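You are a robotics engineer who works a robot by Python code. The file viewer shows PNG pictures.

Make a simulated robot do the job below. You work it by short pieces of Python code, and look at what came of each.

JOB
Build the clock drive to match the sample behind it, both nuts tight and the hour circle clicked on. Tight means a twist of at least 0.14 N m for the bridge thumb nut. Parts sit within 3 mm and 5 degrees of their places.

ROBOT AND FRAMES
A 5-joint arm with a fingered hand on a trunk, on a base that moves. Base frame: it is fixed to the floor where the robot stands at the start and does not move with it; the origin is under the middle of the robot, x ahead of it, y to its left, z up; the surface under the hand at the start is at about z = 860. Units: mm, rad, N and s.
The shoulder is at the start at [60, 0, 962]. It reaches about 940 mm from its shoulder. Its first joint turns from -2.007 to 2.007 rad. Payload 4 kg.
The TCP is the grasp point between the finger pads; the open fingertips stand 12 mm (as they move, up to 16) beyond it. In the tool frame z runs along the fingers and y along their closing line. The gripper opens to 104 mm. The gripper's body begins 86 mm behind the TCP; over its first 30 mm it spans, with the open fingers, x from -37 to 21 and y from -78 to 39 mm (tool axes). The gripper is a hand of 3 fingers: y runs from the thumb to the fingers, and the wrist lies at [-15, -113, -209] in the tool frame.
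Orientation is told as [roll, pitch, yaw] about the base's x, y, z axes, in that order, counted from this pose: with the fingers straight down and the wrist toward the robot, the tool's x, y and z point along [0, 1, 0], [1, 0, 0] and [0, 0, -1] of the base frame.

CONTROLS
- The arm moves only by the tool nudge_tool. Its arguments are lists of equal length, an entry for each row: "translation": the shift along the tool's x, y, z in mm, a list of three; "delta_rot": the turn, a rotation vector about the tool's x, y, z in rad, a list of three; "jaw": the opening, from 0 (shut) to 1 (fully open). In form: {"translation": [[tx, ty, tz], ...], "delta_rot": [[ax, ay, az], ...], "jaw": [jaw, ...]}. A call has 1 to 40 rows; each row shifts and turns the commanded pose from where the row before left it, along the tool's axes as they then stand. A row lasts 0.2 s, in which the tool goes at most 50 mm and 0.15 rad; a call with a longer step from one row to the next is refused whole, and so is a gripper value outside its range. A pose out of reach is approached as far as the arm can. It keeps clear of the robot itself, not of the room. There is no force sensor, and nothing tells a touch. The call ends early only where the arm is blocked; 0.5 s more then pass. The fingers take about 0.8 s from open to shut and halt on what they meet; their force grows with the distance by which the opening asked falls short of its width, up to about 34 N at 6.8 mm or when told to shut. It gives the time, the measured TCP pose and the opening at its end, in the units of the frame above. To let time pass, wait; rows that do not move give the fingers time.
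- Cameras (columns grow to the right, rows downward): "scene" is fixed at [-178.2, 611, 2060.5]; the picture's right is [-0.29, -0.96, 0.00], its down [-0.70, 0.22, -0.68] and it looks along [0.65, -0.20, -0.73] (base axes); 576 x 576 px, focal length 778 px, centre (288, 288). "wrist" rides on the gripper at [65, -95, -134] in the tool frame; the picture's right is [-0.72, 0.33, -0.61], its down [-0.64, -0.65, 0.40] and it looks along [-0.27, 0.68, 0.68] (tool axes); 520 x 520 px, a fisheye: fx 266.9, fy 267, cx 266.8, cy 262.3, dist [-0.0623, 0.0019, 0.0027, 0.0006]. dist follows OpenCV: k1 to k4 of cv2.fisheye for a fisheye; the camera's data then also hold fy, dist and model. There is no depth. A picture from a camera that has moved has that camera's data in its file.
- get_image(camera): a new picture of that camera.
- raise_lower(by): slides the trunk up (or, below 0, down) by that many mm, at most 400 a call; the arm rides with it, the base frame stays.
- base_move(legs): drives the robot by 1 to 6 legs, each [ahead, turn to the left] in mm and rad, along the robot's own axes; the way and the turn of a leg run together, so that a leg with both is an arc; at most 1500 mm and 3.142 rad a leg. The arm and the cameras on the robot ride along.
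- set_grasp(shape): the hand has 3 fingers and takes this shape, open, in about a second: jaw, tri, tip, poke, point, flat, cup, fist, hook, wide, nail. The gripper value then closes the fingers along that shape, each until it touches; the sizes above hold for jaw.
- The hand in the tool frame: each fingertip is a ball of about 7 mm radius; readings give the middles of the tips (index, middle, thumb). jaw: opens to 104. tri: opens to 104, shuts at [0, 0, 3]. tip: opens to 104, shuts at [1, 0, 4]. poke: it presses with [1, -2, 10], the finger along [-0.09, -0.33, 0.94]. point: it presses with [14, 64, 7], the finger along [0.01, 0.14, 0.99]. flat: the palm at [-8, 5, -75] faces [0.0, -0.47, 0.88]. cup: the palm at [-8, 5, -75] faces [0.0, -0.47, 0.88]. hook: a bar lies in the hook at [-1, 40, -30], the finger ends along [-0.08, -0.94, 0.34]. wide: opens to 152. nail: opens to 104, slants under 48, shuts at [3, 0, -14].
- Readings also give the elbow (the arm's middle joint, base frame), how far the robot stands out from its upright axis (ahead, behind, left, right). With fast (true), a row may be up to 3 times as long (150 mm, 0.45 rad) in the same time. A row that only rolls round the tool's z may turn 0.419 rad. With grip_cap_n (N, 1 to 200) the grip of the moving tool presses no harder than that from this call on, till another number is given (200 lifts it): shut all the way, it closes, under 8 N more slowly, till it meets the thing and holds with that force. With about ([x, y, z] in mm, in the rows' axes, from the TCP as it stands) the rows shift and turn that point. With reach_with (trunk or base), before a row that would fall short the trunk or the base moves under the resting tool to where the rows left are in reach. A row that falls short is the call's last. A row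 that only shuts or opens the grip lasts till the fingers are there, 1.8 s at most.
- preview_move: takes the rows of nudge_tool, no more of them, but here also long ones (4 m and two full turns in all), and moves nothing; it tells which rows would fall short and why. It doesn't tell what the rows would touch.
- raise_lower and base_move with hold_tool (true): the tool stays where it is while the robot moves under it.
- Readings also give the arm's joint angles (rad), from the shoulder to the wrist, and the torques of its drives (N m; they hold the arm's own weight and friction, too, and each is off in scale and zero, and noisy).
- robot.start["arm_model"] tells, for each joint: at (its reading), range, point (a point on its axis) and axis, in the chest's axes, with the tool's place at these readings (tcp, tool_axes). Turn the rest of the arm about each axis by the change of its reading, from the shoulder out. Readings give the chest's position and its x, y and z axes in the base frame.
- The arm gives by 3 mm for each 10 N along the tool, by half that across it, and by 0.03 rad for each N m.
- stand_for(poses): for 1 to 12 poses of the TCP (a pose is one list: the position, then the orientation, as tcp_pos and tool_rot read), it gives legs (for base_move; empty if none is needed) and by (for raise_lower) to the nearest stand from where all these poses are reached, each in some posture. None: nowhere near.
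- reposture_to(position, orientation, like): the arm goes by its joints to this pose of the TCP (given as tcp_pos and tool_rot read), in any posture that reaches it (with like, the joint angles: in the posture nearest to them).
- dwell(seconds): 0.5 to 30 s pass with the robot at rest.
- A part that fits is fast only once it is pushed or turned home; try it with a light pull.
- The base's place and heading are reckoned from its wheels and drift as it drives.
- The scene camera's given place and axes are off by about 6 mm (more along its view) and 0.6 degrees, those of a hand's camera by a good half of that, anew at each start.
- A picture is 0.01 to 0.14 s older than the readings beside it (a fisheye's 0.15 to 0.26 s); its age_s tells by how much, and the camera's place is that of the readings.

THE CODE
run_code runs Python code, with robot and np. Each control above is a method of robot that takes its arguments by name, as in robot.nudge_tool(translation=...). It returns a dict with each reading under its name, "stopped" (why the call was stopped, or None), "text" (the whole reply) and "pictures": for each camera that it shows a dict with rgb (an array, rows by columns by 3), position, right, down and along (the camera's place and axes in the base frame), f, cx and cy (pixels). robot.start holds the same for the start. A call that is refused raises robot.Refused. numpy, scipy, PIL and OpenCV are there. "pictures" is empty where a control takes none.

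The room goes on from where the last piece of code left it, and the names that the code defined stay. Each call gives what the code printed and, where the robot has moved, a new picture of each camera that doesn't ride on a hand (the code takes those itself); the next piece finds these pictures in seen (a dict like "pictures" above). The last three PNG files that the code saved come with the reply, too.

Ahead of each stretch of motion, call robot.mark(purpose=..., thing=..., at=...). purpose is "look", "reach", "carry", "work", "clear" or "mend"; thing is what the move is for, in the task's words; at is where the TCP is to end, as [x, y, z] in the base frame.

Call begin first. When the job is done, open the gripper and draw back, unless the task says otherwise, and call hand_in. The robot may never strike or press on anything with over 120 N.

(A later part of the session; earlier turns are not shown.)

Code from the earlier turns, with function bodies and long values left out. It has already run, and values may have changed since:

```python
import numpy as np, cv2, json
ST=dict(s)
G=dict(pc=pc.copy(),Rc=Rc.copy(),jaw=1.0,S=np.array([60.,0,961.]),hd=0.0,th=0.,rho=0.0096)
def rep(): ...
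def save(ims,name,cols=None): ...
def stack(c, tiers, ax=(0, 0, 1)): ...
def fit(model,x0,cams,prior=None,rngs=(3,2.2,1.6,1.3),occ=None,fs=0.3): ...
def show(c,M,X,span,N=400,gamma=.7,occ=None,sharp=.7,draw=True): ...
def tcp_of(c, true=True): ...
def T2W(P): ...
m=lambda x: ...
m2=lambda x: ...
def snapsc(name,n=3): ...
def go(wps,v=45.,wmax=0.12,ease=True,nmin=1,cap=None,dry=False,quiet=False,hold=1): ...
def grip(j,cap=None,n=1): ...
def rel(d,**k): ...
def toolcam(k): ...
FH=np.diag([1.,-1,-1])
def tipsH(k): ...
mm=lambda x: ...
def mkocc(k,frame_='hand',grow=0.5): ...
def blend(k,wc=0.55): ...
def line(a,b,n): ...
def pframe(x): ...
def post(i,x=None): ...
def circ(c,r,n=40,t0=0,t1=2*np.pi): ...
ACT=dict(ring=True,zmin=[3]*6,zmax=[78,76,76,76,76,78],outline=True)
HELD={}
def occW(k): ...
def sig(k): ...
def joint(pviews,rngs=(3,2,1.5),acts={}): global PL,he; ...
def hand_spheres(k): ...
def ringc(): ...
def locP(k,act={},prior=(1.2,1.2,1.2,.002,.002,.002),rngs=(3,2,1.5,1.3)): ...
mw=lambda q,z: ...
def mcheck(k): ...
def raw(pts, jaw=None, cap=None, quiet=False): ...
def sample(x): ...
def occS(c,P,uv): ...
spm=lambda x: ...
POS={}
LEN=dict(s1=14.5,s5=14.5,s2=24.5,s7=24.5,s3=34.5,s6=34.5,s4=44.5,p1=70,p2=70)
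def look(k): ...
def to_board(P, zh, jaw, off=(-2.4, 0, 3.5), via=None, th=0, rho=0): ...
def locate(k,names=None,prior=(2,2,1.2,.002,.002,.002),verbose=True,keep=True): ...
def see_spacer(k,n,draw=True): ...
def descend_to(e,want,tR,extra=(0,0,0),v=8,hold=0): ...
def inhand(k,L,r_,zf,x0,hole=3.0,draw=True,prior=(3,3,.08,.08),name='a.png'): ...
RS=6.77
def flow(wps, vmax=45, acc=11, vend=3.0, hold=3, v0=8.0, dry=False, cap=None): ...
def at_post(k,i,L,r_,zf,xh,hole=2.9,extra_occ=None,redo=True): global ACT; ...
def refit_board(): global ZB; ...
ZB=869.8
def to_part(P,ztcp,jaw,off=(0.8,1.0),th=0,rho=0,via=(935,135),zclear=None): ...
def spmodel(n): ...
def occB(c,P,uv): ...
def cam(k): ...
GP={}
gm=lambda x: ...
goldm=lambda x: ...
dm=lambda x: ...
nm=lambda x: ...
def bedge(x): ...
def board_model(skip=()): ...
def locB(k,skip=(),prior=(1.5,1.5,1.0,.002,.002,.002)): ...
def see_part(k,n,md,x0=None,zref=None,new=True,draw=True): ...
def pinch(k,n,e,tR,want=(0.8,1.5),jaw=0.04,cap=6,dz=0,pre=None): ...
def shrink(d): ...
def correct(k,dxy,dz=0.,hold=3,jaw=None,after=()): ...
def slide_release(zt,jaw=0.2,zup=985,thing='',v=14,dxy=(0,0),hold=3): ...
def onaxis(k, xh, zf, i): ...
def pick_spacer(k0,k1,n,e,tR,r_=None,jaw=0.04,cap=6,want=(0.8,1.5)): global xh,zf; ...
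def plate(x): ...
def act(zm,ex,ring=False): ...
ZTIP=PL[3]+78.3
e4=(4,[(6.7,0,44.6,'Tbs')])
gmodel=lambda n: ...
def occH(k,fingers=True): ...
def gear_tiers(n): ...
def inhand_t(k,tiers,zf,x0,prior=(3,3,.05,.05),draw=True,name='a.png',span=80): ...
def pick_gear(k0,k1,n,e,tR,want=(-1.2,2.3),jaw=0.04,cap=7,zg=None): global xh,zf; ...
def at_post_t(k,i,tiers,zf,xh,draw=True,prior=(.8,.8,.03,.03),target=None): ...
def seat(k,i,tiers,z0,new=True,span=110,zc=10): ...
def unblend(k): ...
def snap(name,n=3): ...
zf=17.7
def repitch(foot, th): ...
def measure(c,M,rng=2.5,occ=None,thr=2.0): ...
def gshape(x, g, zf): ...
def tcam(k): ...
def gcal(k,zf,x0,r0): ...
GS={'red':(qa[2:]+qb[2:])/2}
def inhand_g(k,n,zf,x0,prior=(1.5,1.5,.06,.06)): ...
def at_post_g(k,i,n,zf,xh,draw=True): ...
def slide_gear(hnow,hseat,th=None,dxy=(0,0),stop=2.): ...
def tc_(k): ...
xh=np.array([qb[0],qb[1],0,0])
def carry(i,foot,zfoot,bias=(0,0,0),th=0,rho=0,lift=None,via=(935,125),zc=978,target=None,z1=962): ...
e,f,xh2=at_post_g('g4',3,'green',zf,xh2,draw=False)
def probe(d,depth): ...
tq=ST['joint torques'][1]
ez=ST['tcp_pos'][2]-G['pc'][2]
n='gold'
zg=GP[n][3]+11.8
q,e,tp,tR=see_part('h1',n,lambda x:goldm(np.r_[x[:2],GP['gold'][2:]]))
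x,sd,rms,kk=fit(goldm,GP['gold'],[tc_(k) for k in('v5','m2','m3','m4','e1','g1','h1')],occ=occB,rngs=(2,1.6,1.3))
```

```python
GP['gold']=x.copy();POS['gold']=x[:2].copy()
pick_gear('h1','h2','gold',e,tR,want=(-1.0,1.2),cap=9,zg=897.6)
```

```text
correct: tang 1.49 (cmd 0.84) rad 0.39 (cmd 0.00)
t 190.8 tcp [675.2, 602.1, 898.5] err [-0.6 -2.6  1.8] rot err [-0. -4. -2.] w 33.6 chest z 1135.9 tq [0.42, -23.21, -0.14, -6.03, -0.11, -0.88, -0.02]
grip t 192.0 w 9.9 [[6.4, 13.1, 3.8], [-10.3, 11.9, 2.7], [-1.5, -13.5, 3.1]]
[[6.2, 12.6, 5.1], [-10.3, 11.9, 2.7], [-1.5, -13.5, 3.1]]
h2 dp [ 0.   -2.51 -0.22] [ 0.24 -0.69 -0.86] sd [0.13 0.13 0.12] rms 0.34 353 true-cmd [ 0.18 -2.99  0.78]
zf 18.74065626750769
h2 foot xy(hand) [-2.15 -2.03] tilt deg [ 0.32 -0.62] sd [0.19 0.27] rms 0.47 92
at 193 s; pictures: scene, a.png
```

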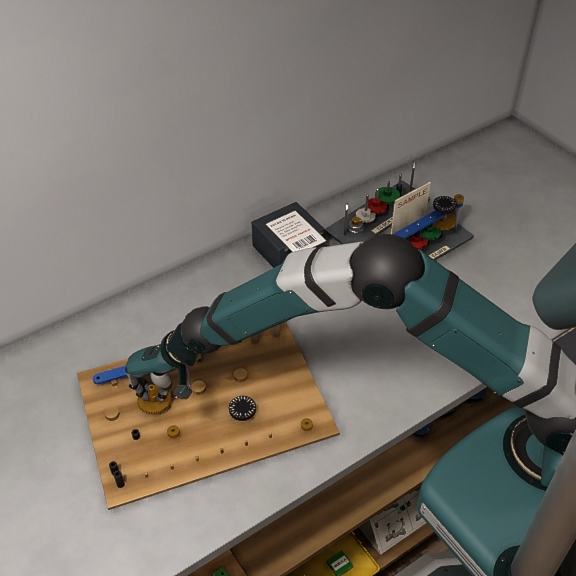

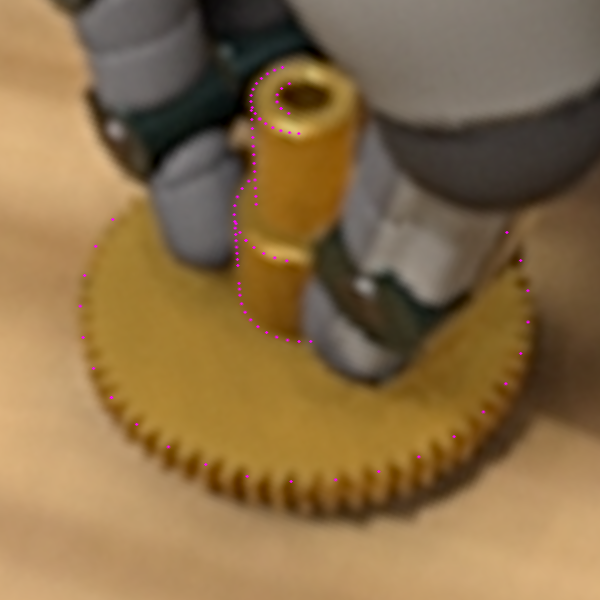

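```python
def occG(k):
    S=hand_spheres(k);L_=S[12:16]+[(S[12][0]+[4,3,-11],3.8),(S[17][0]+[0,-3,0],13.5)]+S[:12]
    def occ(c,P,uv):
        o=c['position'];d=P-o;D=np.linalg.norm(d,axis=1);d=d/D[:,None];hh=np.zeros(len(P),bool)
        for s_,r in L_:
            s_=FH@s_;t=d@(s_-o);hh|=(np.linalg.norm(o+d*t[:,None]-s_,axis=1)<r+.5)&(t<D+1)
        return hh
    return occ
def goldshape(x,g,zf): return stack([x[0],x[1],-zf],[(g[0],6.5-g[2],6.5,'t'),(g[1],6.5-g[2],6.6-g[2],'b'),(g[3],6.5,22.4,'s'),(g[4],22.4,g[5],'Ts',g[6])],ax=(x[2],x[3],1))
q,sd,rms,n_=fit(lambda q:goldshape([q[0],q[1],0,0],q[2:],zf),[*xh[:2],30.2,30.5,4.7,8.7,5.9,41.5,2.9],[tcam('h2')],prior=[2,2,1,1,1,.3,.5,1,.5],occ=occG('h2'),rngs=(2.5,2,1.5,1.3));print(q,sd,rms,n_)
GS['gold']=q[2:];xh=np.array([q[0],q[1],0,0])
def at_post_gold(k,zf,xh,draw=True):
    look(k);print(ST['fingertips']);md=lambda x:goldshape(x,GS['gold'],zf)
    xh,sd,rms,m_=fit(md,xh,[tcam(k)],prior=(1.5,1.5,.06,.06),occ=occG(k),rngs=(2.5,2,1.5,1.3));print(k,'foot xy(hand)',xh[:2],'tilt deg',np.degrees(xh[2:4]),'sd',sd[:2],'rms %.2f'%rms,m_)
    ax=(xh[2],xh[3],1);tiers=gear_tiers('gold');HELD[k]=stack([xh[0],xh[1],-zf],[(t[0]+1,t[1],t[2]) for t in tiers],ax=ax)
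    M=locP(k);c=cam(k);tp,tR=tcp_of(c);f=tp+tR@FH@np.r_[xh[:2],-zf];e=f-post(4);a_=tR@FH@ax
    print('foot - post',e[:2],'foot above tip %.1f, above plate %.1f'%(f[2]-ZTIP,e[2]),'world tilt',np.degrees(a_[:2]))
    if draw: save([show(c,M,f+[0,0,-15],220,600,occ=occW(k)),show(tcam(k),md(xh),[0,0,-5],90,600,gamma=.7,occ=occG(k))],'a.png')
    return e,f,xh
robot.mark(purpose='carry',thing='gold gear',at=[*post(4)[:2],938])
carry(4,FH@np.r_[xh[:2],-zf],ZTIP+2.5,bias=(-.3,.8,0),lift=35)
e,f,xh2=at_post_gold('h3',zf,xh)
```

```text
[-2.31 -2.17 30.5  30.73  5.5   8.83  6.32 41.68  2.81] [0.16 0.2  0.17 0.19 0.72 0.21 0.17 0.29 0.18] 0.41934617009207376 81
t 198.2 tcp [1072.7, -37.6, 974.2] err [0.7 0.4 0.8] rot err [-3.  1.  5.] w 9.1 chest z 1135.9 tq [0.66, -28.67, -0.23, -7.62, -0.1, -1.08, -0.02]
[[5.8, 11.1, 4.0], [-10.3, 11.9, 2.7], [-2.3, -13.8, 2.6]]
h3 foot xy(hand) [-3.3  -2.54] tilt deg [ 1.   -0.35] sd [0.19 0.27] rms 0.50 79
h3 dp [-0.35 -0.13  0.05] [-0.4  -3.68  1.43] sd [0.33 0.18 0.25] rms 0.29 306 true-cmd [ 0.8  -0.08 -0.03]
foot - post [ 0.83 -0.33] foot above tip 2.5, above plate 80.8 world tilt [0.26 1.03]
at 198 s; pictures: scene, a.png
```

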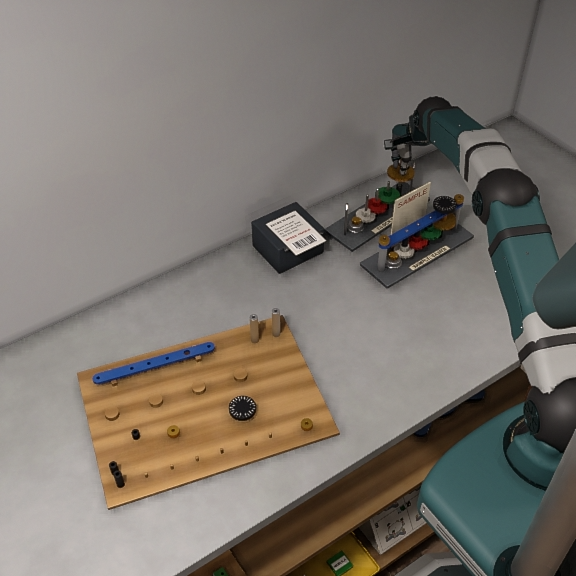

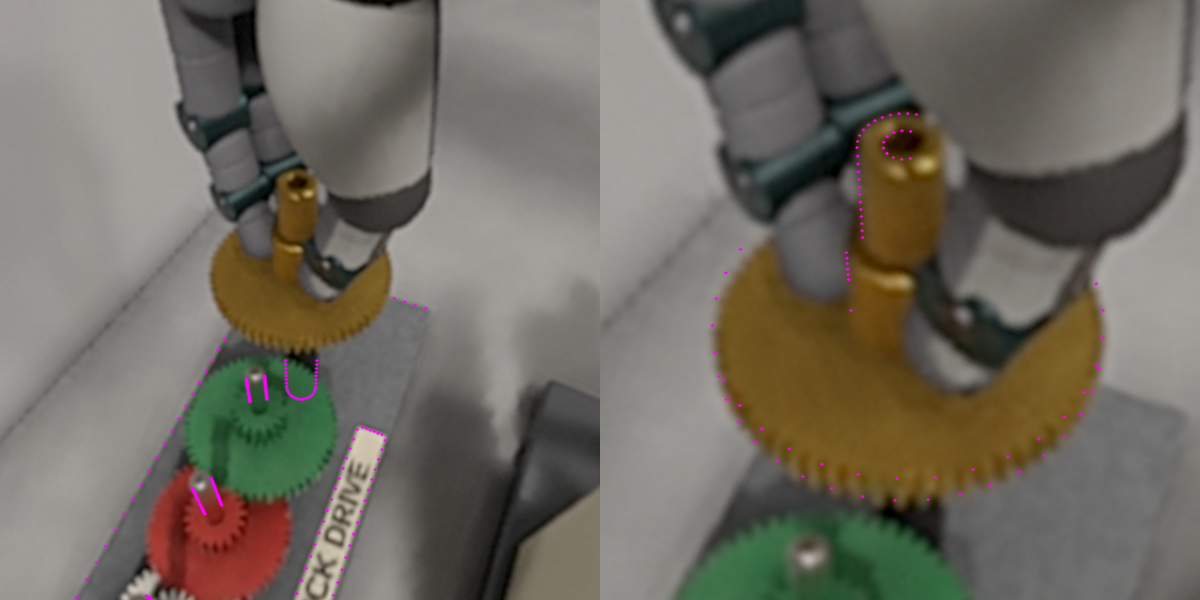

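```python
def gex(i,n,h): t=gear_tiers(n);return (i,[(t[0][0]+.3,h,h+6.5,''),(t[1][0]+.5,h+6.5,h+18.5,'')])
ACT['extra']=[gex(1,'white',14.9),gex(2,'red',24.9),gex(3,'green',34.9),e4]
def cyl_edges(o,c,ax,r,z0,z1,parts='tbs',n=36,hole=None,_f=cyl_edges):
    return _f(o,c,ax,r,z0,z1,parts,n,hole) if parts else []
M=locP('h3');tp,tR=tcp_of(cam('h3'));f=tp+tR@FH@np.r_[xh2[:2],-zf];e=f-post(4);print(e)
correct('h3',[-e[0]-.2,-e[1]+.2],dz=-.8)
e,f,xh2=at_post_gold('h4',zf,xh2,draw=False)
```

```text
h3 dp [-0.42 -0.12  0.  ] [-0.48 -4.02  1.52] sd [0.17 0.14 0.2 ] rms 0.27 290 true-cmd [ 0.78 -0.07 -0.04]
[ 0.82 -0.33 80.77]
correct: tang 0.41 (cmd 0.19) rad -1.07 (cmd -0.48)
t 199.3 tcp [1071.1, -38.0, 972.6] err [-0.5 -0.2  0. ] rot err [-3.  1.  5.] w 10.7 chest z 1135.9 tq [0.71, -28.04, -0.36, -7.89, -0.1, -1.05, -0.03]
[[5.8, 11.1, 4.0], [-10.3, 11.9, 2.7], [-1.1, -12.6, 3.3]]
h4 foot xy(hand) [-2.6  -2.43] tilt deg [-1.79  1.06] sd [0.22 0.3 ] rms 0.47 74
h4 dp [-0.6   0.52  0.17] [-0.24 -4.95  1.73] sd [0.31 0.15 0.24] rms 0.26 291 true-cmd [ 0.27 -0.73  0.87]
foot - post [-0.15 -0.03] foot above tip 2.6, above plate 80.9 world tilt [-1.56 -1.55]
at 199 s; pictures: scene
```

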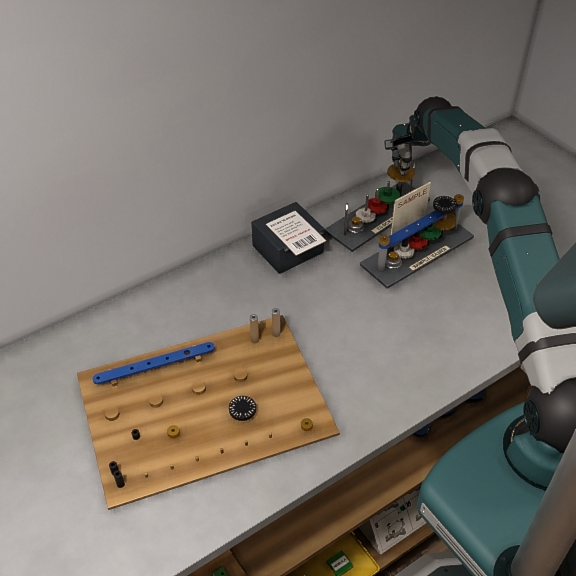

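```python
probe([0,0],7.5)
e,f,xh3=at_post_gold('h5',zf,xh2)
```

```text
t 201.0 tcp [1072.3, -38.5, 966.5] err [ 0.7 -0.7  1.4] rot err [-3.  1.  5.] w 9.7 chest z 1135.9 tq [0.4, -28.55, -0.11, -7.91, -0.11, -1.04, -0.02]
[[5.9, 11.8, 3.7], [-10.3, 11.9, 2.7], [-0.6, -12.6, 3.4]]
h5 foot xy(hand) [-2.92 -2.95] tilt deg [-0.37  2.17] sd [0.23 0.26] rms 0.47 73
h5 dp [-0.37 -0.05 -0.33] [-0.59 -1.61  2.19] sd [0.29 0.17 0.24] rms 0.28 283 true-cmd [ 0.22 -0.48  0.86]
foot - post [ 0.22 -0.18] foot above tip -4.9, above plate 73.4 world tilt [-2.33  0.02]
at 201 s; pictures: scene, a.png
```

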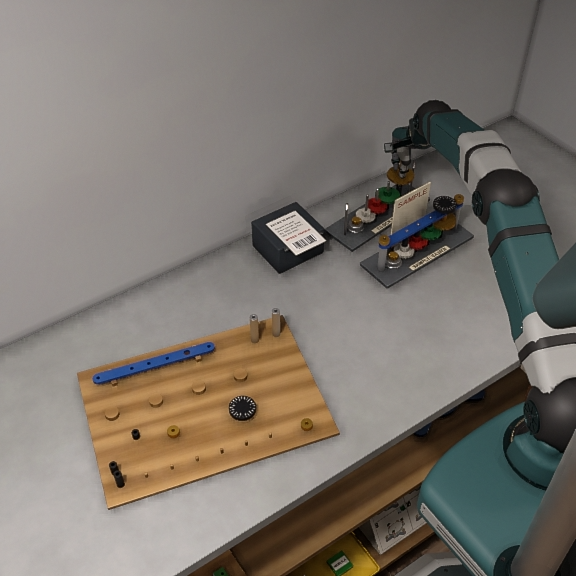

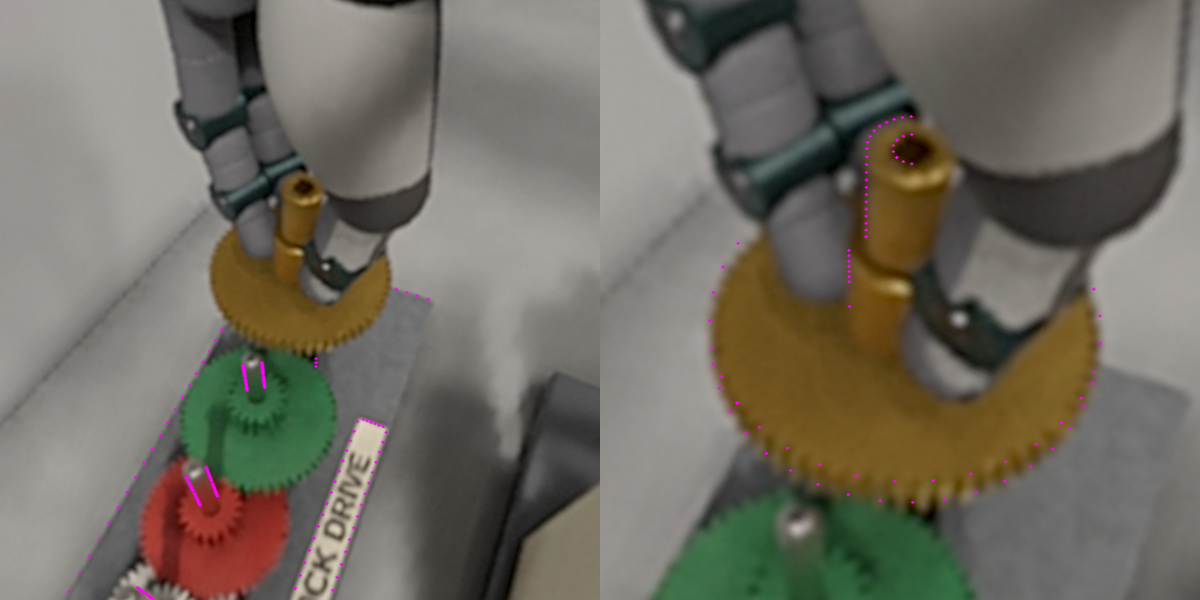

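```python
slide_gear(e[2],44.6,dxy=(.3,0),stop=0.5)
tq=ST['joint torques'][1];ez=ST['tcp_pos'][2]-G['pc'][2];print(tq,ez)
if ez<3.5 and tq<-24.5:
    slide_release(2000,jaw=0.28,thing='gold gear',zup=992)
    ACT['zmax'][4]=0;ACT['extra']=[gex(1,'white',14.9),gex(2,'red',24.9),gex(3,'green',34.9),(4,[(30.6,44.9,51.4,''),(8.8,51.4,67.3,''),(6.2,67.3,86.5,'')])]
    seat('h6',4,[(30.3,0,6.5,'t'),(8.75,6.5,22.4,'t'),(6.1,22.4,41.6,'t',2.8)],44.6,zc=15)
```

```text
t 203.1 tcp [1071.2, -38.6, 939.8] err [-0.7 -0.8  3. ] rot err [-3.  1.  5.] w 9.8 chest z 1135.9 tq [0.97, -27.36, -0.18, -7.25, -0.11, -0.94, -0.02]
-27.36 3.014408575467769
grip t 204.4 w 27.9 [[6.3, 21.4, 3.9], [-10.7, 22.1, 4.5], [0.5, -22.8, 2.3]]
t 206.1 tcp [1073.5, -37.3, 993.9] err [1.6 0.5 1.9] rot err [-3.  1.  5.] w 27.1 chest z 1135.9 tq [0.73, -26.51, -0.33, -6.86, -0.08, -0.91, -0.05]
h6 dp [-0.52 -0.02 -0.18] [-0.19 -5.43  1.13] sd [0.33 0.16 0.24] rms 0.25 287 true-cmd [ 0.81 -0.58  0.89]
seat above plate [44.39] [0.17] 0.4540678507570256 95
at 206 s; pictures: scene, a.png
```

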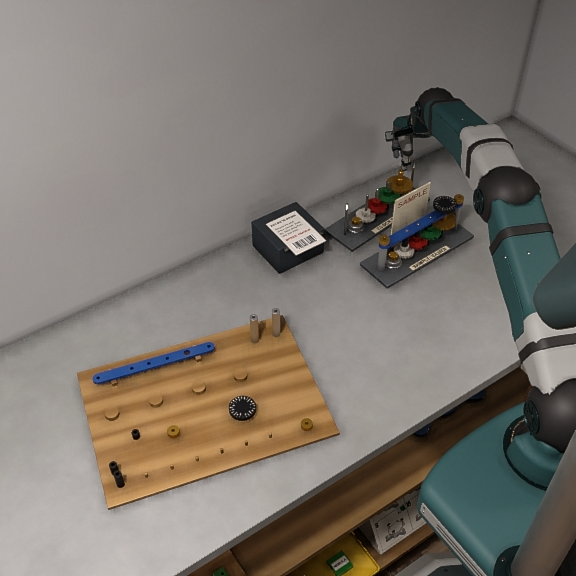

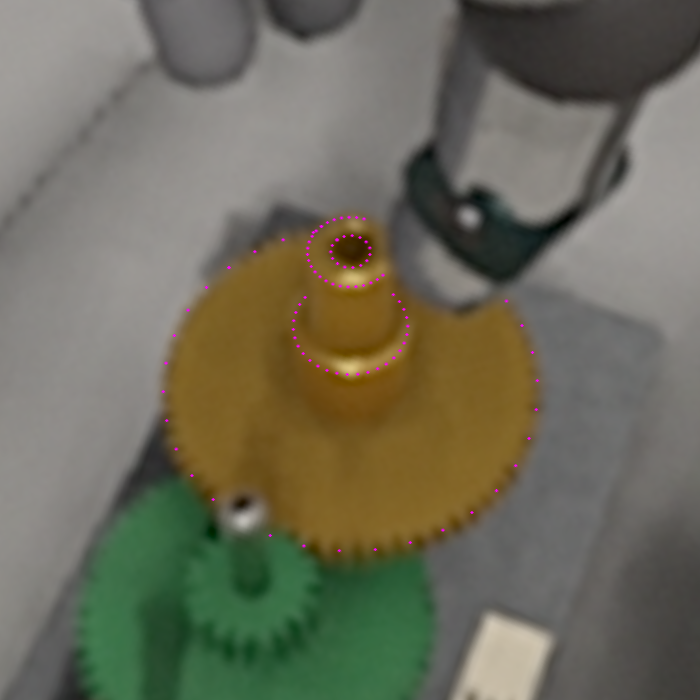

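```python
n='s7';zg=ZB+LEN[n]-4.2
robot.mark(purpose='reach',thing='24.5 mm spacer over the red gear',at=[*POS[n],zg])
to_part(POS[n],zg,0.26,off=(-0.4,-1.0),zclear=940)
q,e,tp,tR=see_part('i1',n,spmodel(n))
```

```text
t 212.4 tcp [559.8, 692.6, 891.6] err [ 0.8 -1.5  1.4] rot err [-1.  0. -4.] w 26.2 chest z 1135.9 tq [0.79, -24.61, -0.26, -6.06, -0.1, -0.82, -0.03]
i1 dp [ 1.91 -2.05 -0.58] [ 0.19 -0.34 -3.61] sd [0.18 0.28 0.22] rms 0.36 238 true-cmd [ 2.26 -2.9  -0.23]
s7 now [559.09 693.26] was [559.   693.05] [0.09 0.08] rms 0.46 84 foot in tool [ 2.83  0.98 20.17]
at 212 s; pictures: scene, a.png
```

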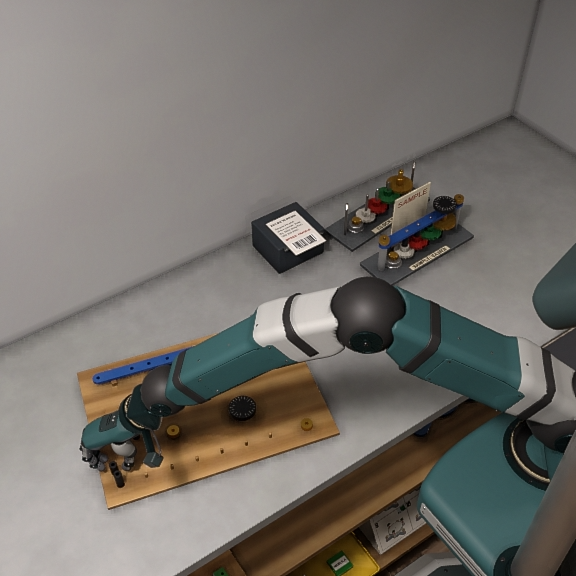

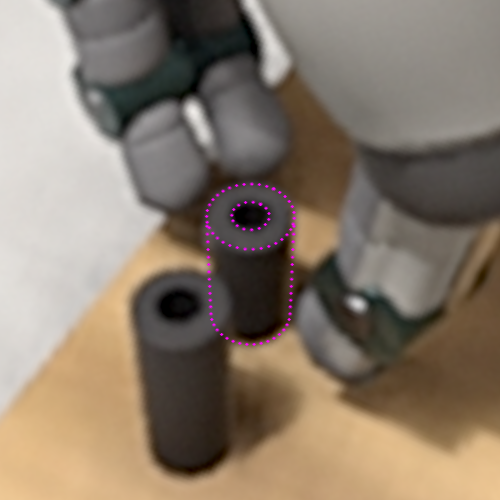

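```python
c=cam('i1');oc=lambda c,P,uv:mkocc('i1','world')(c,P,uv)
md=lambda x:stack([x[0],x[1],ZB],[(x[2],0,x[3],'tbs',2.9)])+stack([x[4],x[5],ZB],[(x[6],0,x[7],'tbs',2.9)])
x,sd,rms,kk=fit(md,[*POS['s7'],6.7,24,*POS['s6'],6.7,34],[c],occ=oc,rngs=(3,2,1.5,1.3));print(x,sd,rms)
for k,n_,p_,L in (('b1','s3',[548.4,419],34.6),('c1','s4',[543.6,508.9],44.6),('d1','s5',[540.6,554],14.6),('a3','s2',[616,350.4],24.6)):
    locB(k) if k=='a3' else None
    y,sd,rms,kk=fit(lambda x:stack([x[0],x[1],ZB],[(x[2],0,x[3],'tbs',2.9)]),[*p_,6.7,L],[cam(k)],occ=mkocc(k,'world'),rngs=(3,2,1.5,1.3));print(n_,y,sd[2:],rms)
save([show(c,md(x),[545,690,885],70,800,occ=oc)],'a.png')
```

```text
[559.23 693.39   6.89  24.31 532.84 687.72   6.6   34.54] [0.16 0.12 0.1  0.26 0.13 0.09 0.06 0.23] 0.3995330955705289
s3 [548.06 418.98   6.71  34.75] [0.07 0.24] 0.36045902189287204
s4 [542.98 508.77   6.59  45.24] [0.08 0.32] 0.4156622431338684
s5 [540.52 553.92   6.68  14.81] [0.1  0.35] 0.4660734920382558
a3 dp [-0.24 -0.64  0.53] [-0.37  6.06  0.42] sd [0.17 0.14 0.31] rms 0.38 528 true-cmd [-2.65 -1.28 -0.39]
s2 [613.84 349.92   6.85  24.65] [0.13 0.23] 0.31916236742694326
at 212 s; pictures: a.png
```

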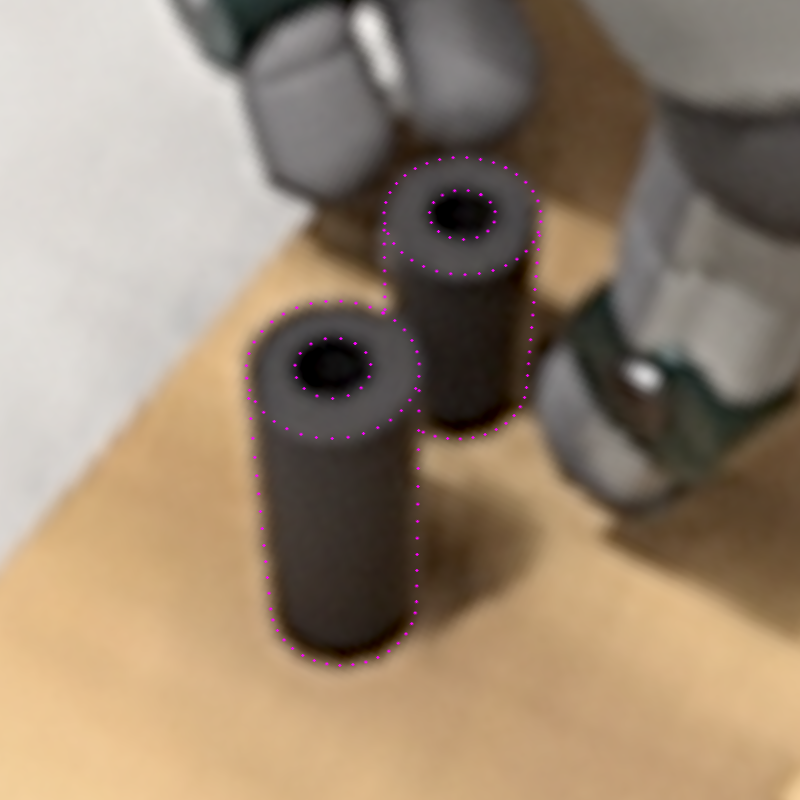

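```python
pick_spacer('i1','i2','s7',e,tR,want=(1.1,2.2))
```

```text
correct: tang 1.76 (cmd 1.11) rad -1.18 (cmd -0.53)
t 213.0 tcp [557.5, 693.2, 893.2] err [-0.3 -0.8  3. ] rot err [-1.  0. -6.] w 26.2 chest z 1135.9 tq [0.87, -24.65, -0.36, -5.79, -0.11, -0.79, -0.03]
grip t 214.0 w 9.6 [[6.3, 12.7, 4.3], [-11.6, 10.2, 2.8], [-0.5, -10.7, 2.4]]
[[6.3, 12.7, 4.3], [-11.6, 10.2, 2.8], [-0.7, -11.4, 2.8]]
i2 dp [ 1.14 -3.4  -0.07] [ 5.05 -0.37 -2.75] sd [0.15 0.48 0.18] rms 0.29 191 true-cmd [ 1.63 -3.62  0.6 ]
zf 21.002622007793775
i2 foot xy(hand) [ 0.73 -2.51] tilt deg [ 0.15 -3.1 ] sd [0.37 0.23] rms 0.38 58
at 215 s; pictures: scene, a.png
```

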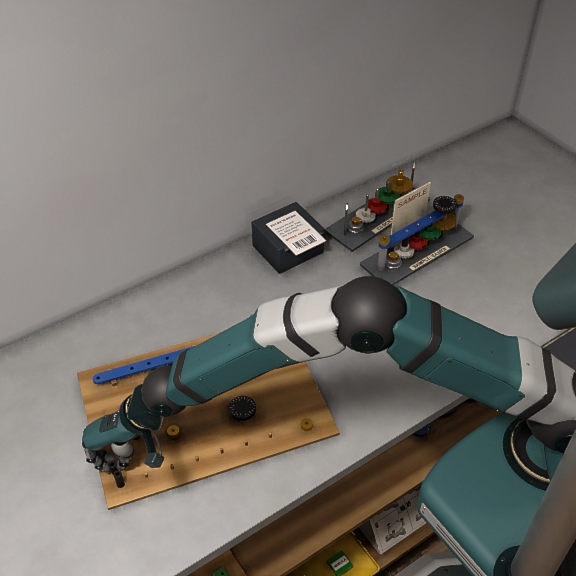

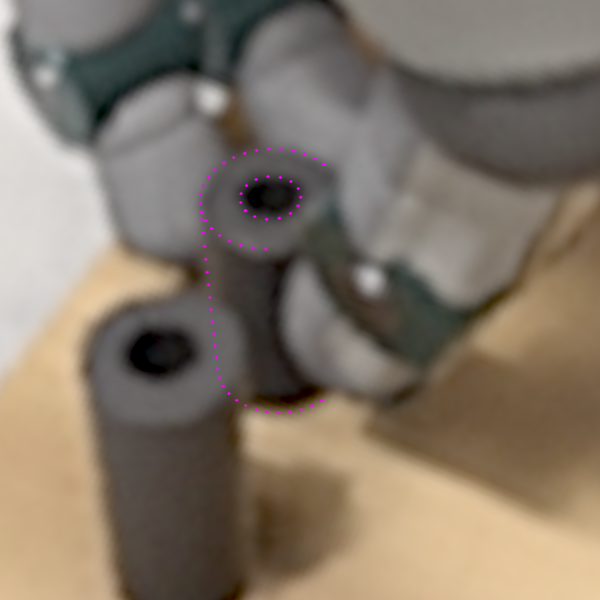

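```python
robot.mark(purpose='carry',thing='24.5 mm spacer over the red gear',at=[*post(2)[:2],940])
carry(2,FH@np.r_[xh[:2],-zf],ZTIP+2.5,bias=(-.5,.6,0),lift=30)
e,f,xh2=at_post('i3',2,LEN['s7'],RS,zf,xh);print(f[2]-ZTIP)
```

```text
t 220.8 tcp [1039.8, 25.3, 975.8] err [-0.1 -1.   0.2] rot err [-2.  0.  3.] w 8.1 chest z 1135.9 tq [0.79, -25.57, -0.22, -6.88, -0.09, -0.83, -0.05]
[[6.7, 11.2, 4.4], [-11.0, 8.4, 3.0], [-0.3, -10.6, 3.5]]
i3 foot xy(hand) [ 0.69 -1.95] tilt deg [-0.12 -2.96] sd [0.14 0.2 ] rms 0.34 59
i3 dp [0.14 0.21 1.58] [-0.43  0.23  1.78] sd [0.23 0.23 0.29] rms 0.31 220 true-cmd [-0.38 -0.34  1.51]
foot - post [-1.43  0.22] foot z 956.12759433108
4.014008080463896
at 221 s; pictures: scene, a.png
```

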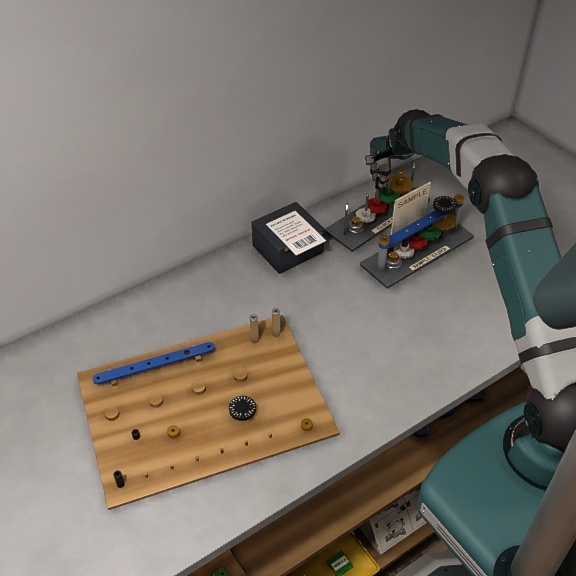

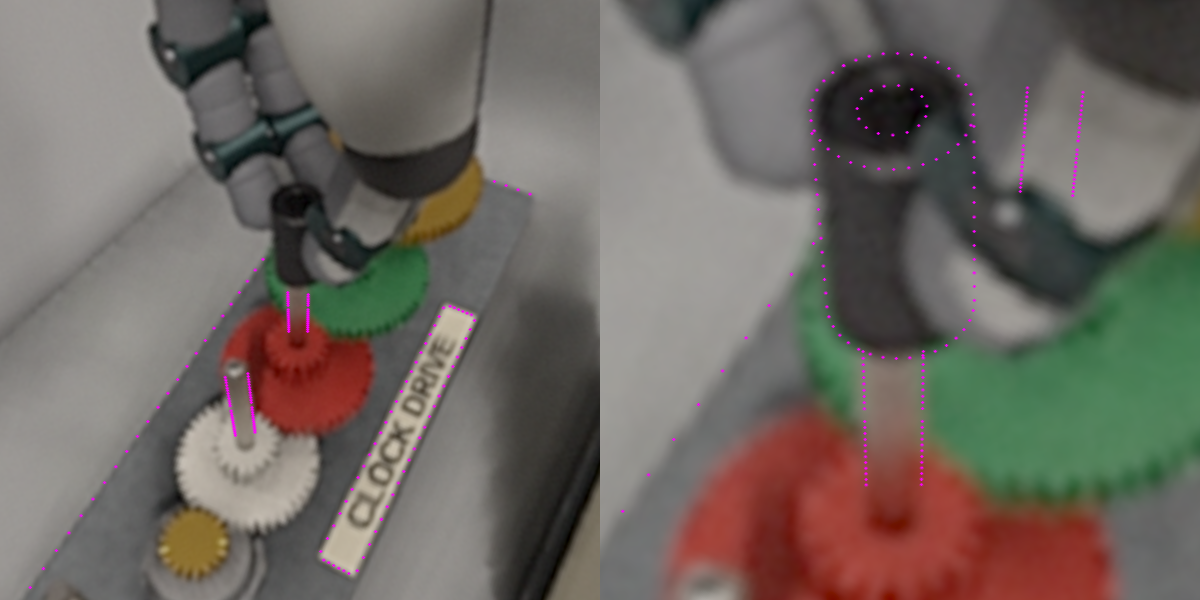

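```python
correct('i3',[1.65,-.4],dz=-2.2,after=(-1.2,-3,-5,-7.5))
e,f,xh3=at_post('i4',2,LEN['s7'],RS,zf,xh2);print(f[2]-ZTIP,xh3-xh2)
```

```text
correct: tang -0.35 (cmd 0.00) rad 1.66 (cmd 1.01)
t 222.7 tcp [1042.6, 26.0, 967.2] err [ 1.7 -0.2  1.3] rot err [-2.  0.  3.] w 8.1 chest z 1135.9 tq [0.73, -25.84, -0.35, -6.87, -0.1, -1.04, -0.04]
[[6.7, 11.2, 4.4], [-11.0, 8.4, 3.0], [-0.3, -10.6, 3.5]]
i4 foot xy(hand) [ 1.57 -1.15] tilt deg [-3.16 -5.46] sd [0.25 0.22] rms 0.39 59
i4 dp [ 0.9  -0.2   1.15] [-0.9   0.19  0.66] sd [0.21 0.23 0.26] rms 0.29 209 true-cmd [ 0.86 -1.07  1.54]
foot - post [0.06 0.36] foot z 946.4471946251324
-5.666391625483698 [ 0.88  0.8  -0.05 -0.04]
at 223 s; pictures: scene, a.png
```

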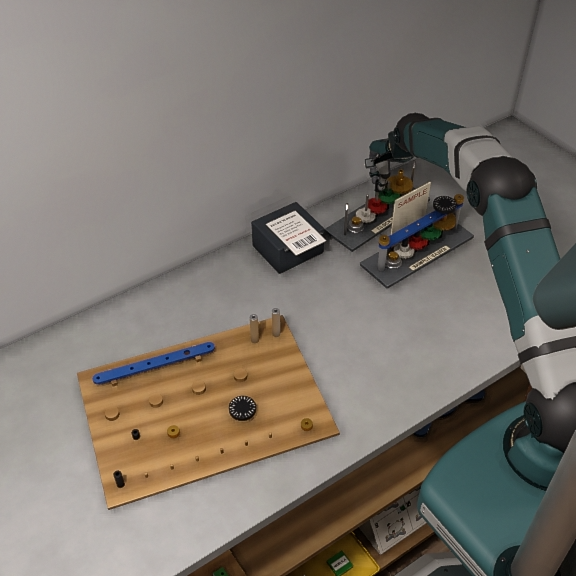

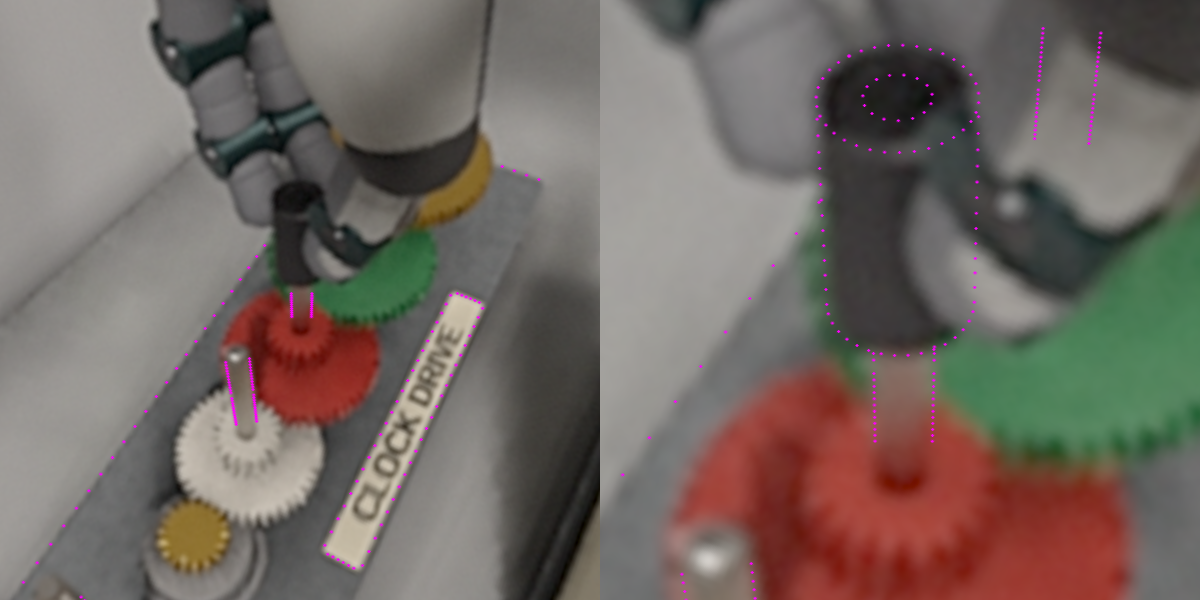

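```python
slide_release(942,thing='24.5 mm spacer',dxy=onaxis('i4',xh3,zf,2)*.8,hold=0,v=9)
ACT['zmin'][2]=70;ACT['zmax'][2]=0;ACT['extra'].append((2,[(6.7,43.4,68,'Ts')]))
n='s6';zg=ZB+LEN[n]-4.2
robot.mark(purpose='reach',thing='34.5 mm spacer over the white gear',at=[*POS[n],zg])
to_part(POS[n],zg,0.26,off=(-1.8,0.3),zclear=945)
q,e,tp,tR=see_part('j1',n,spmodel(n))
```

```text
pinch off axis [ 1.67 -0.64]
t 223.8 tcp [1039.9, 25.5, 944.6] err [-0.2 -1.   2.6] rot err [-2.  0.  3.] w 8.1 chest z 1135.9 tq [0.88, -25.66, -0.26, -6.61, -0.1, -0.95, -0.05]
grip t 225.0 w 20.3 [[5.5, 17.9, 4.1], [-10.4, 16.7, 3.8], [-1.0, -18.2, 2.2]]
t 226.3 tcp [1040.4, 25.8, 986.4] err [ 0.3 -0.7  1.4] rot err [-2.  0.  3.] w 20.4 chest z 1135.9 tq [1.11, -26.06, -0.22, -6.96, -0.13, -0.79, -0.09]
t 232.2 tcp [529.6, 687.5, 901.9] err [-1.5 -0.6  1.7] rot err [0. 0. 1.] w 26.2 chest z 1135.9 tq [0.85, -23.9, -0.31, -5.91, -0.09, -0.85, -0.04]
j1 dp [ 1.13 -2.66  0.02] [-0.19  0.7  -2.23] sd [0.22 0.29 0.25] rms 0.29 184 true-cmd [ 0.71 -3.11  0.42]
s6 now [532.93 687.78] was [532.88 687.73] [0.11 0.1 ] rms 0.45 94 foot in tool [-0.08  3.04 30.82]
at 232 s; pictures: scene, a.png
```

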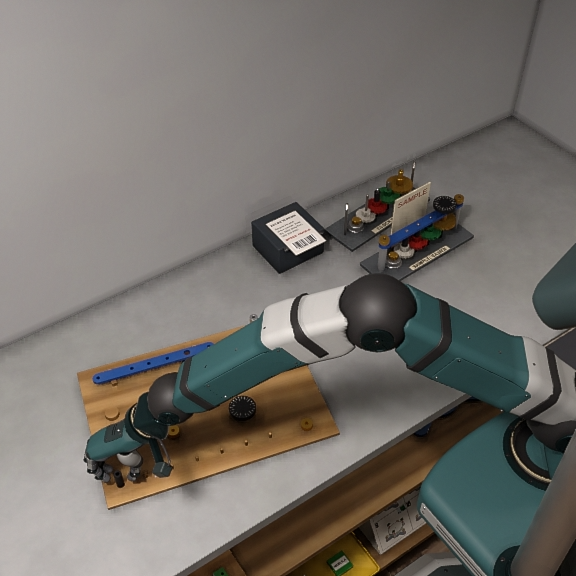

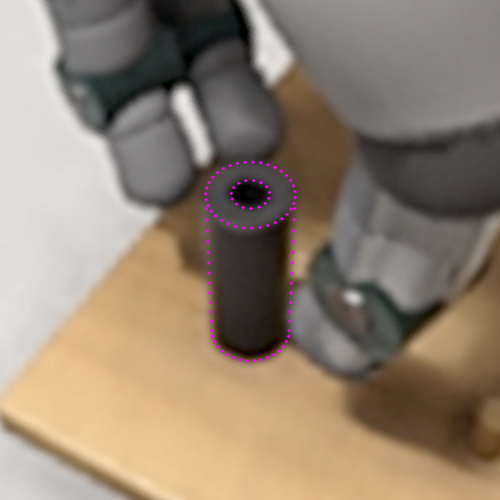

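```python
zf_pre=e[2]
pick_spacer('j1','j2','s6',e,tR,want=(0.9,2.8))
```

```text
correct: tang -0.99 (cmd -0.44) rad 0.21 (cmd 0.00)
t 232.7 tcp [531.3, 687.2, 903.0] err [-0.2 -0.7  2.8] rot err [0. 0. 0.] w 26.2 chest z 1135.9 tq [0.59, -23.81, -0.42, -5.43, -0.09, -0.83, -0.03]
grip t 234.0 w 9.9 [[6.5, 11.8, 3.7], [-11.2, 9.3, 2.9], [-0.6, -11.3, 1.9]]
[[6.5, 11.8, 3.7], [-10.8, 9.5, 2.7], [-0.6, -11.3, 1.9]]
j2 dp [-0.16 -4.41 -1.98] [ -0.   -11.63   6.41] sd [0.66 0.44 0.53] rms 0.32 141 true-cmd [ 0.71 -4.31 -0.56]
zf 29.844093420438526
j2 foot xy(hand) [ 0.85 -2.96] tilt deg [-1.29  1.38] sd [0.14 0.19] rms 0.39 60
at 235 s; pictures: scene, a.png
```

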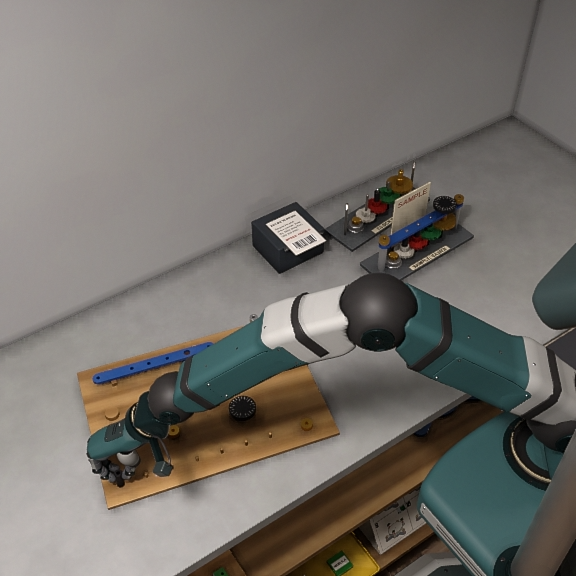

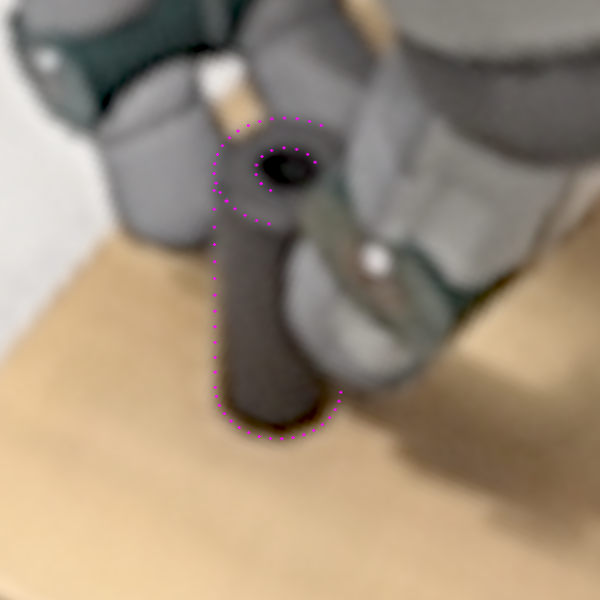

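```python
zf=30.7;xh,md=inhand('j2',LEN['s6'],RS,zf,xh,hole=2.9,draw=False)
robot.mark(purpose='carry',thing='34.5 mm spacer over the white gear',at=[*post(1)[:2],940])
carry(1,FH@np.r_[xh[:2],-zf],ZTIP+2.5,bias=(0,.5,0),lift=25)
e,f,xh2=at_post('j3',1,LEN['s6'],RS,zf,xh);print(f[2]-ZTIP)
```

```text
j2 foot xy(hand) [ 0.55 -3.43] tilt deg [-1.6   0.98] sd [0.13 0.17] rms 0.38 61
t 240.3 tcp [1026.1, 55.3, 987.0] err [ 0.5 -1.   1.7] rot err [ 1.  2. -2.] w 6.8 chest z 1135.9 tq [0.69, -25.2, -0.29, -6.65, -0.11, -0.85, -0.03]
[[5.5, 10.4, 4.1], [-10.8, 9.5, 2.7], [1.0, -11.4, 3.3]]
j3 foot xy(hand) [-0.13 -2.31] tilt deg [-0.72  0.56] sd [0.1  0.14] rms 0.29 54
j3 dp [1.03 0.39 0.25] [-2.83  0.15 -0.47] sd [0.32 0.32 0.38] rms 0.32 178 true-cmd [ 0.87 -0.34  1.18]
foot - post [-0.3  -0.58] foot z 955.7950283680588
3.681442117442657
at 240 s; pictures: scene, a.png
```

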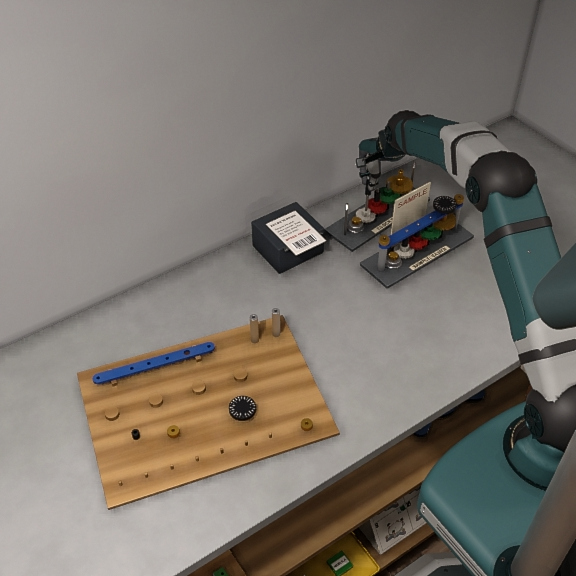

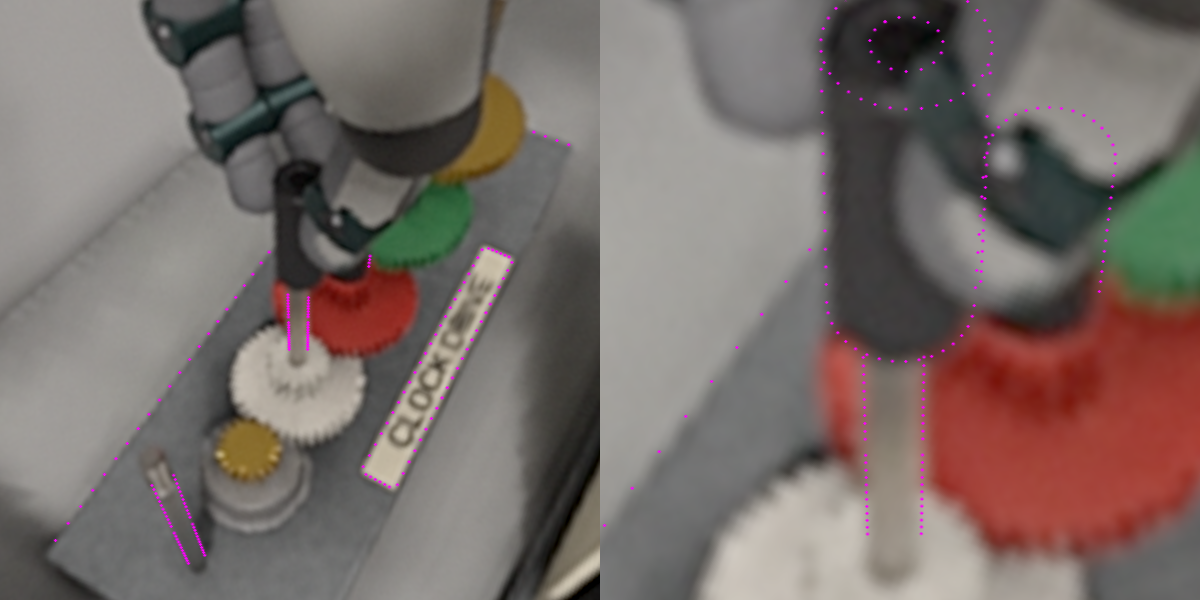

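```python
probe([.2,.2],10)
e,f,xh3=at_post('j4',1,LEN['s6'],RS,zf,xh2);print(f[2]-ZTIP,xh3-xh2)
```

```text
t 242.0 tcp [1027.7, 55.0, 978.7] err [ 1.9 -1.5  3.4] rot err [-1. -1. -1.] w 7.1 chest z 1135.9 tq [0.25, -21.45, -0.18, -4.46, -0.1, -0.18, -0.05]
[[5.7, 9.2, 3.3], [-10.5, 10.5, 3.1], [1.0, -11.4, 3.3]]
j4 foot xy(hand) [ 0.79 -0.94] tilt deg [-4.1  0.3] sd [0.29 0.31] rms 0.45 36
j4 dp [ 0.34 -0.61  1.99] [ 0.46 -0.63 -1.14] sd [0.5  0.34 0.51] rms 0.37 165 true-cmd [ 0.77 -1.6   3.85]
foot - post [-1.47 -0.65] foot z 948.4602883087817
-3.653297941834353 [ 0.92  1.36 -0.06 -0.  ]
at 242 s; pictures: scene, a.png
```

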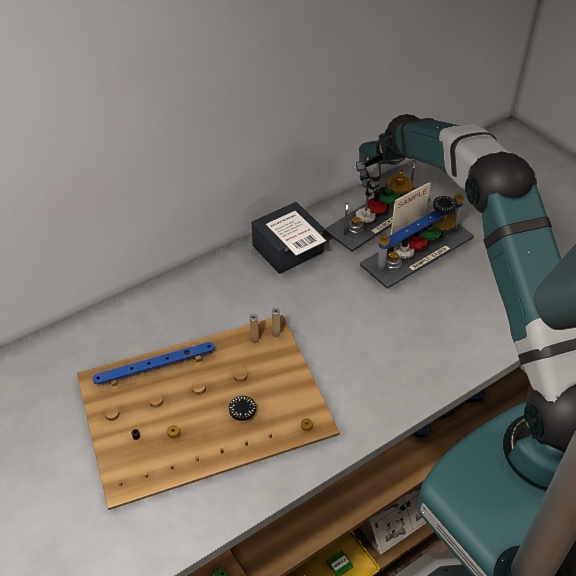

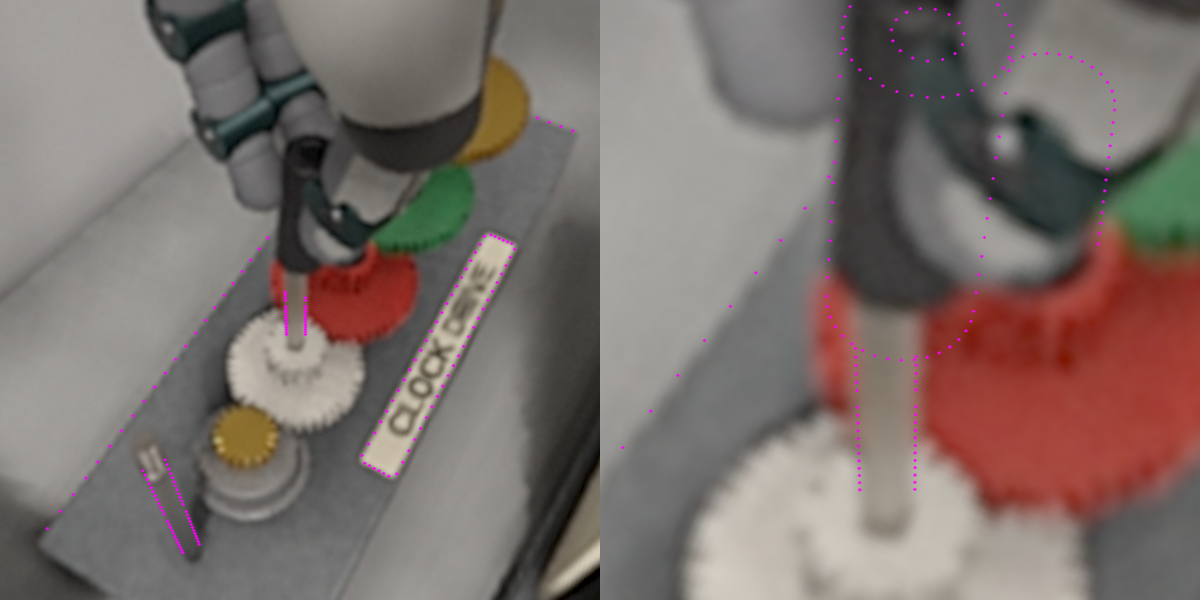

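```python
c=cam('j4');tp,tR=tcp_of(c);zf4=tp[2]-ZTIP+.3;print('zf now',zf4)
for z_ in (zf4-1.5,zf4,zf4+1.5):
    x,md=inhand('j4',LEN['s6'],RS,z_,[0,-3.5,-.06,-.03],hole=2.9,draw=(z_==zf4));f=tp+tR@FH@np.r_[x[:2],-z_];print(f-post(1))
```

```text
zf now 27.345249065114263
j4 foot xy(hand) [-0.23 -1.48] tilt deg [-3.16 -8.35] sd [0.23 0.25] rms 0.50 53
[-0.95 -1.68 79.5 ]
j4 foot xy(hand) [-0.71 -2.86] tilt deg [-6.65 -1.55] sd [0.09 0.12] rms 0.28 50
[ 0.43 -2.17 78.  ]
j4 foot xy(hand) [-1.51 -3.54] tilt deg [-2.11 -4.33] sd [0.23 0.24] rms 0.51 50
[ 1.1  -2.98 76.51]
at 242 s; pictures: a.png
```

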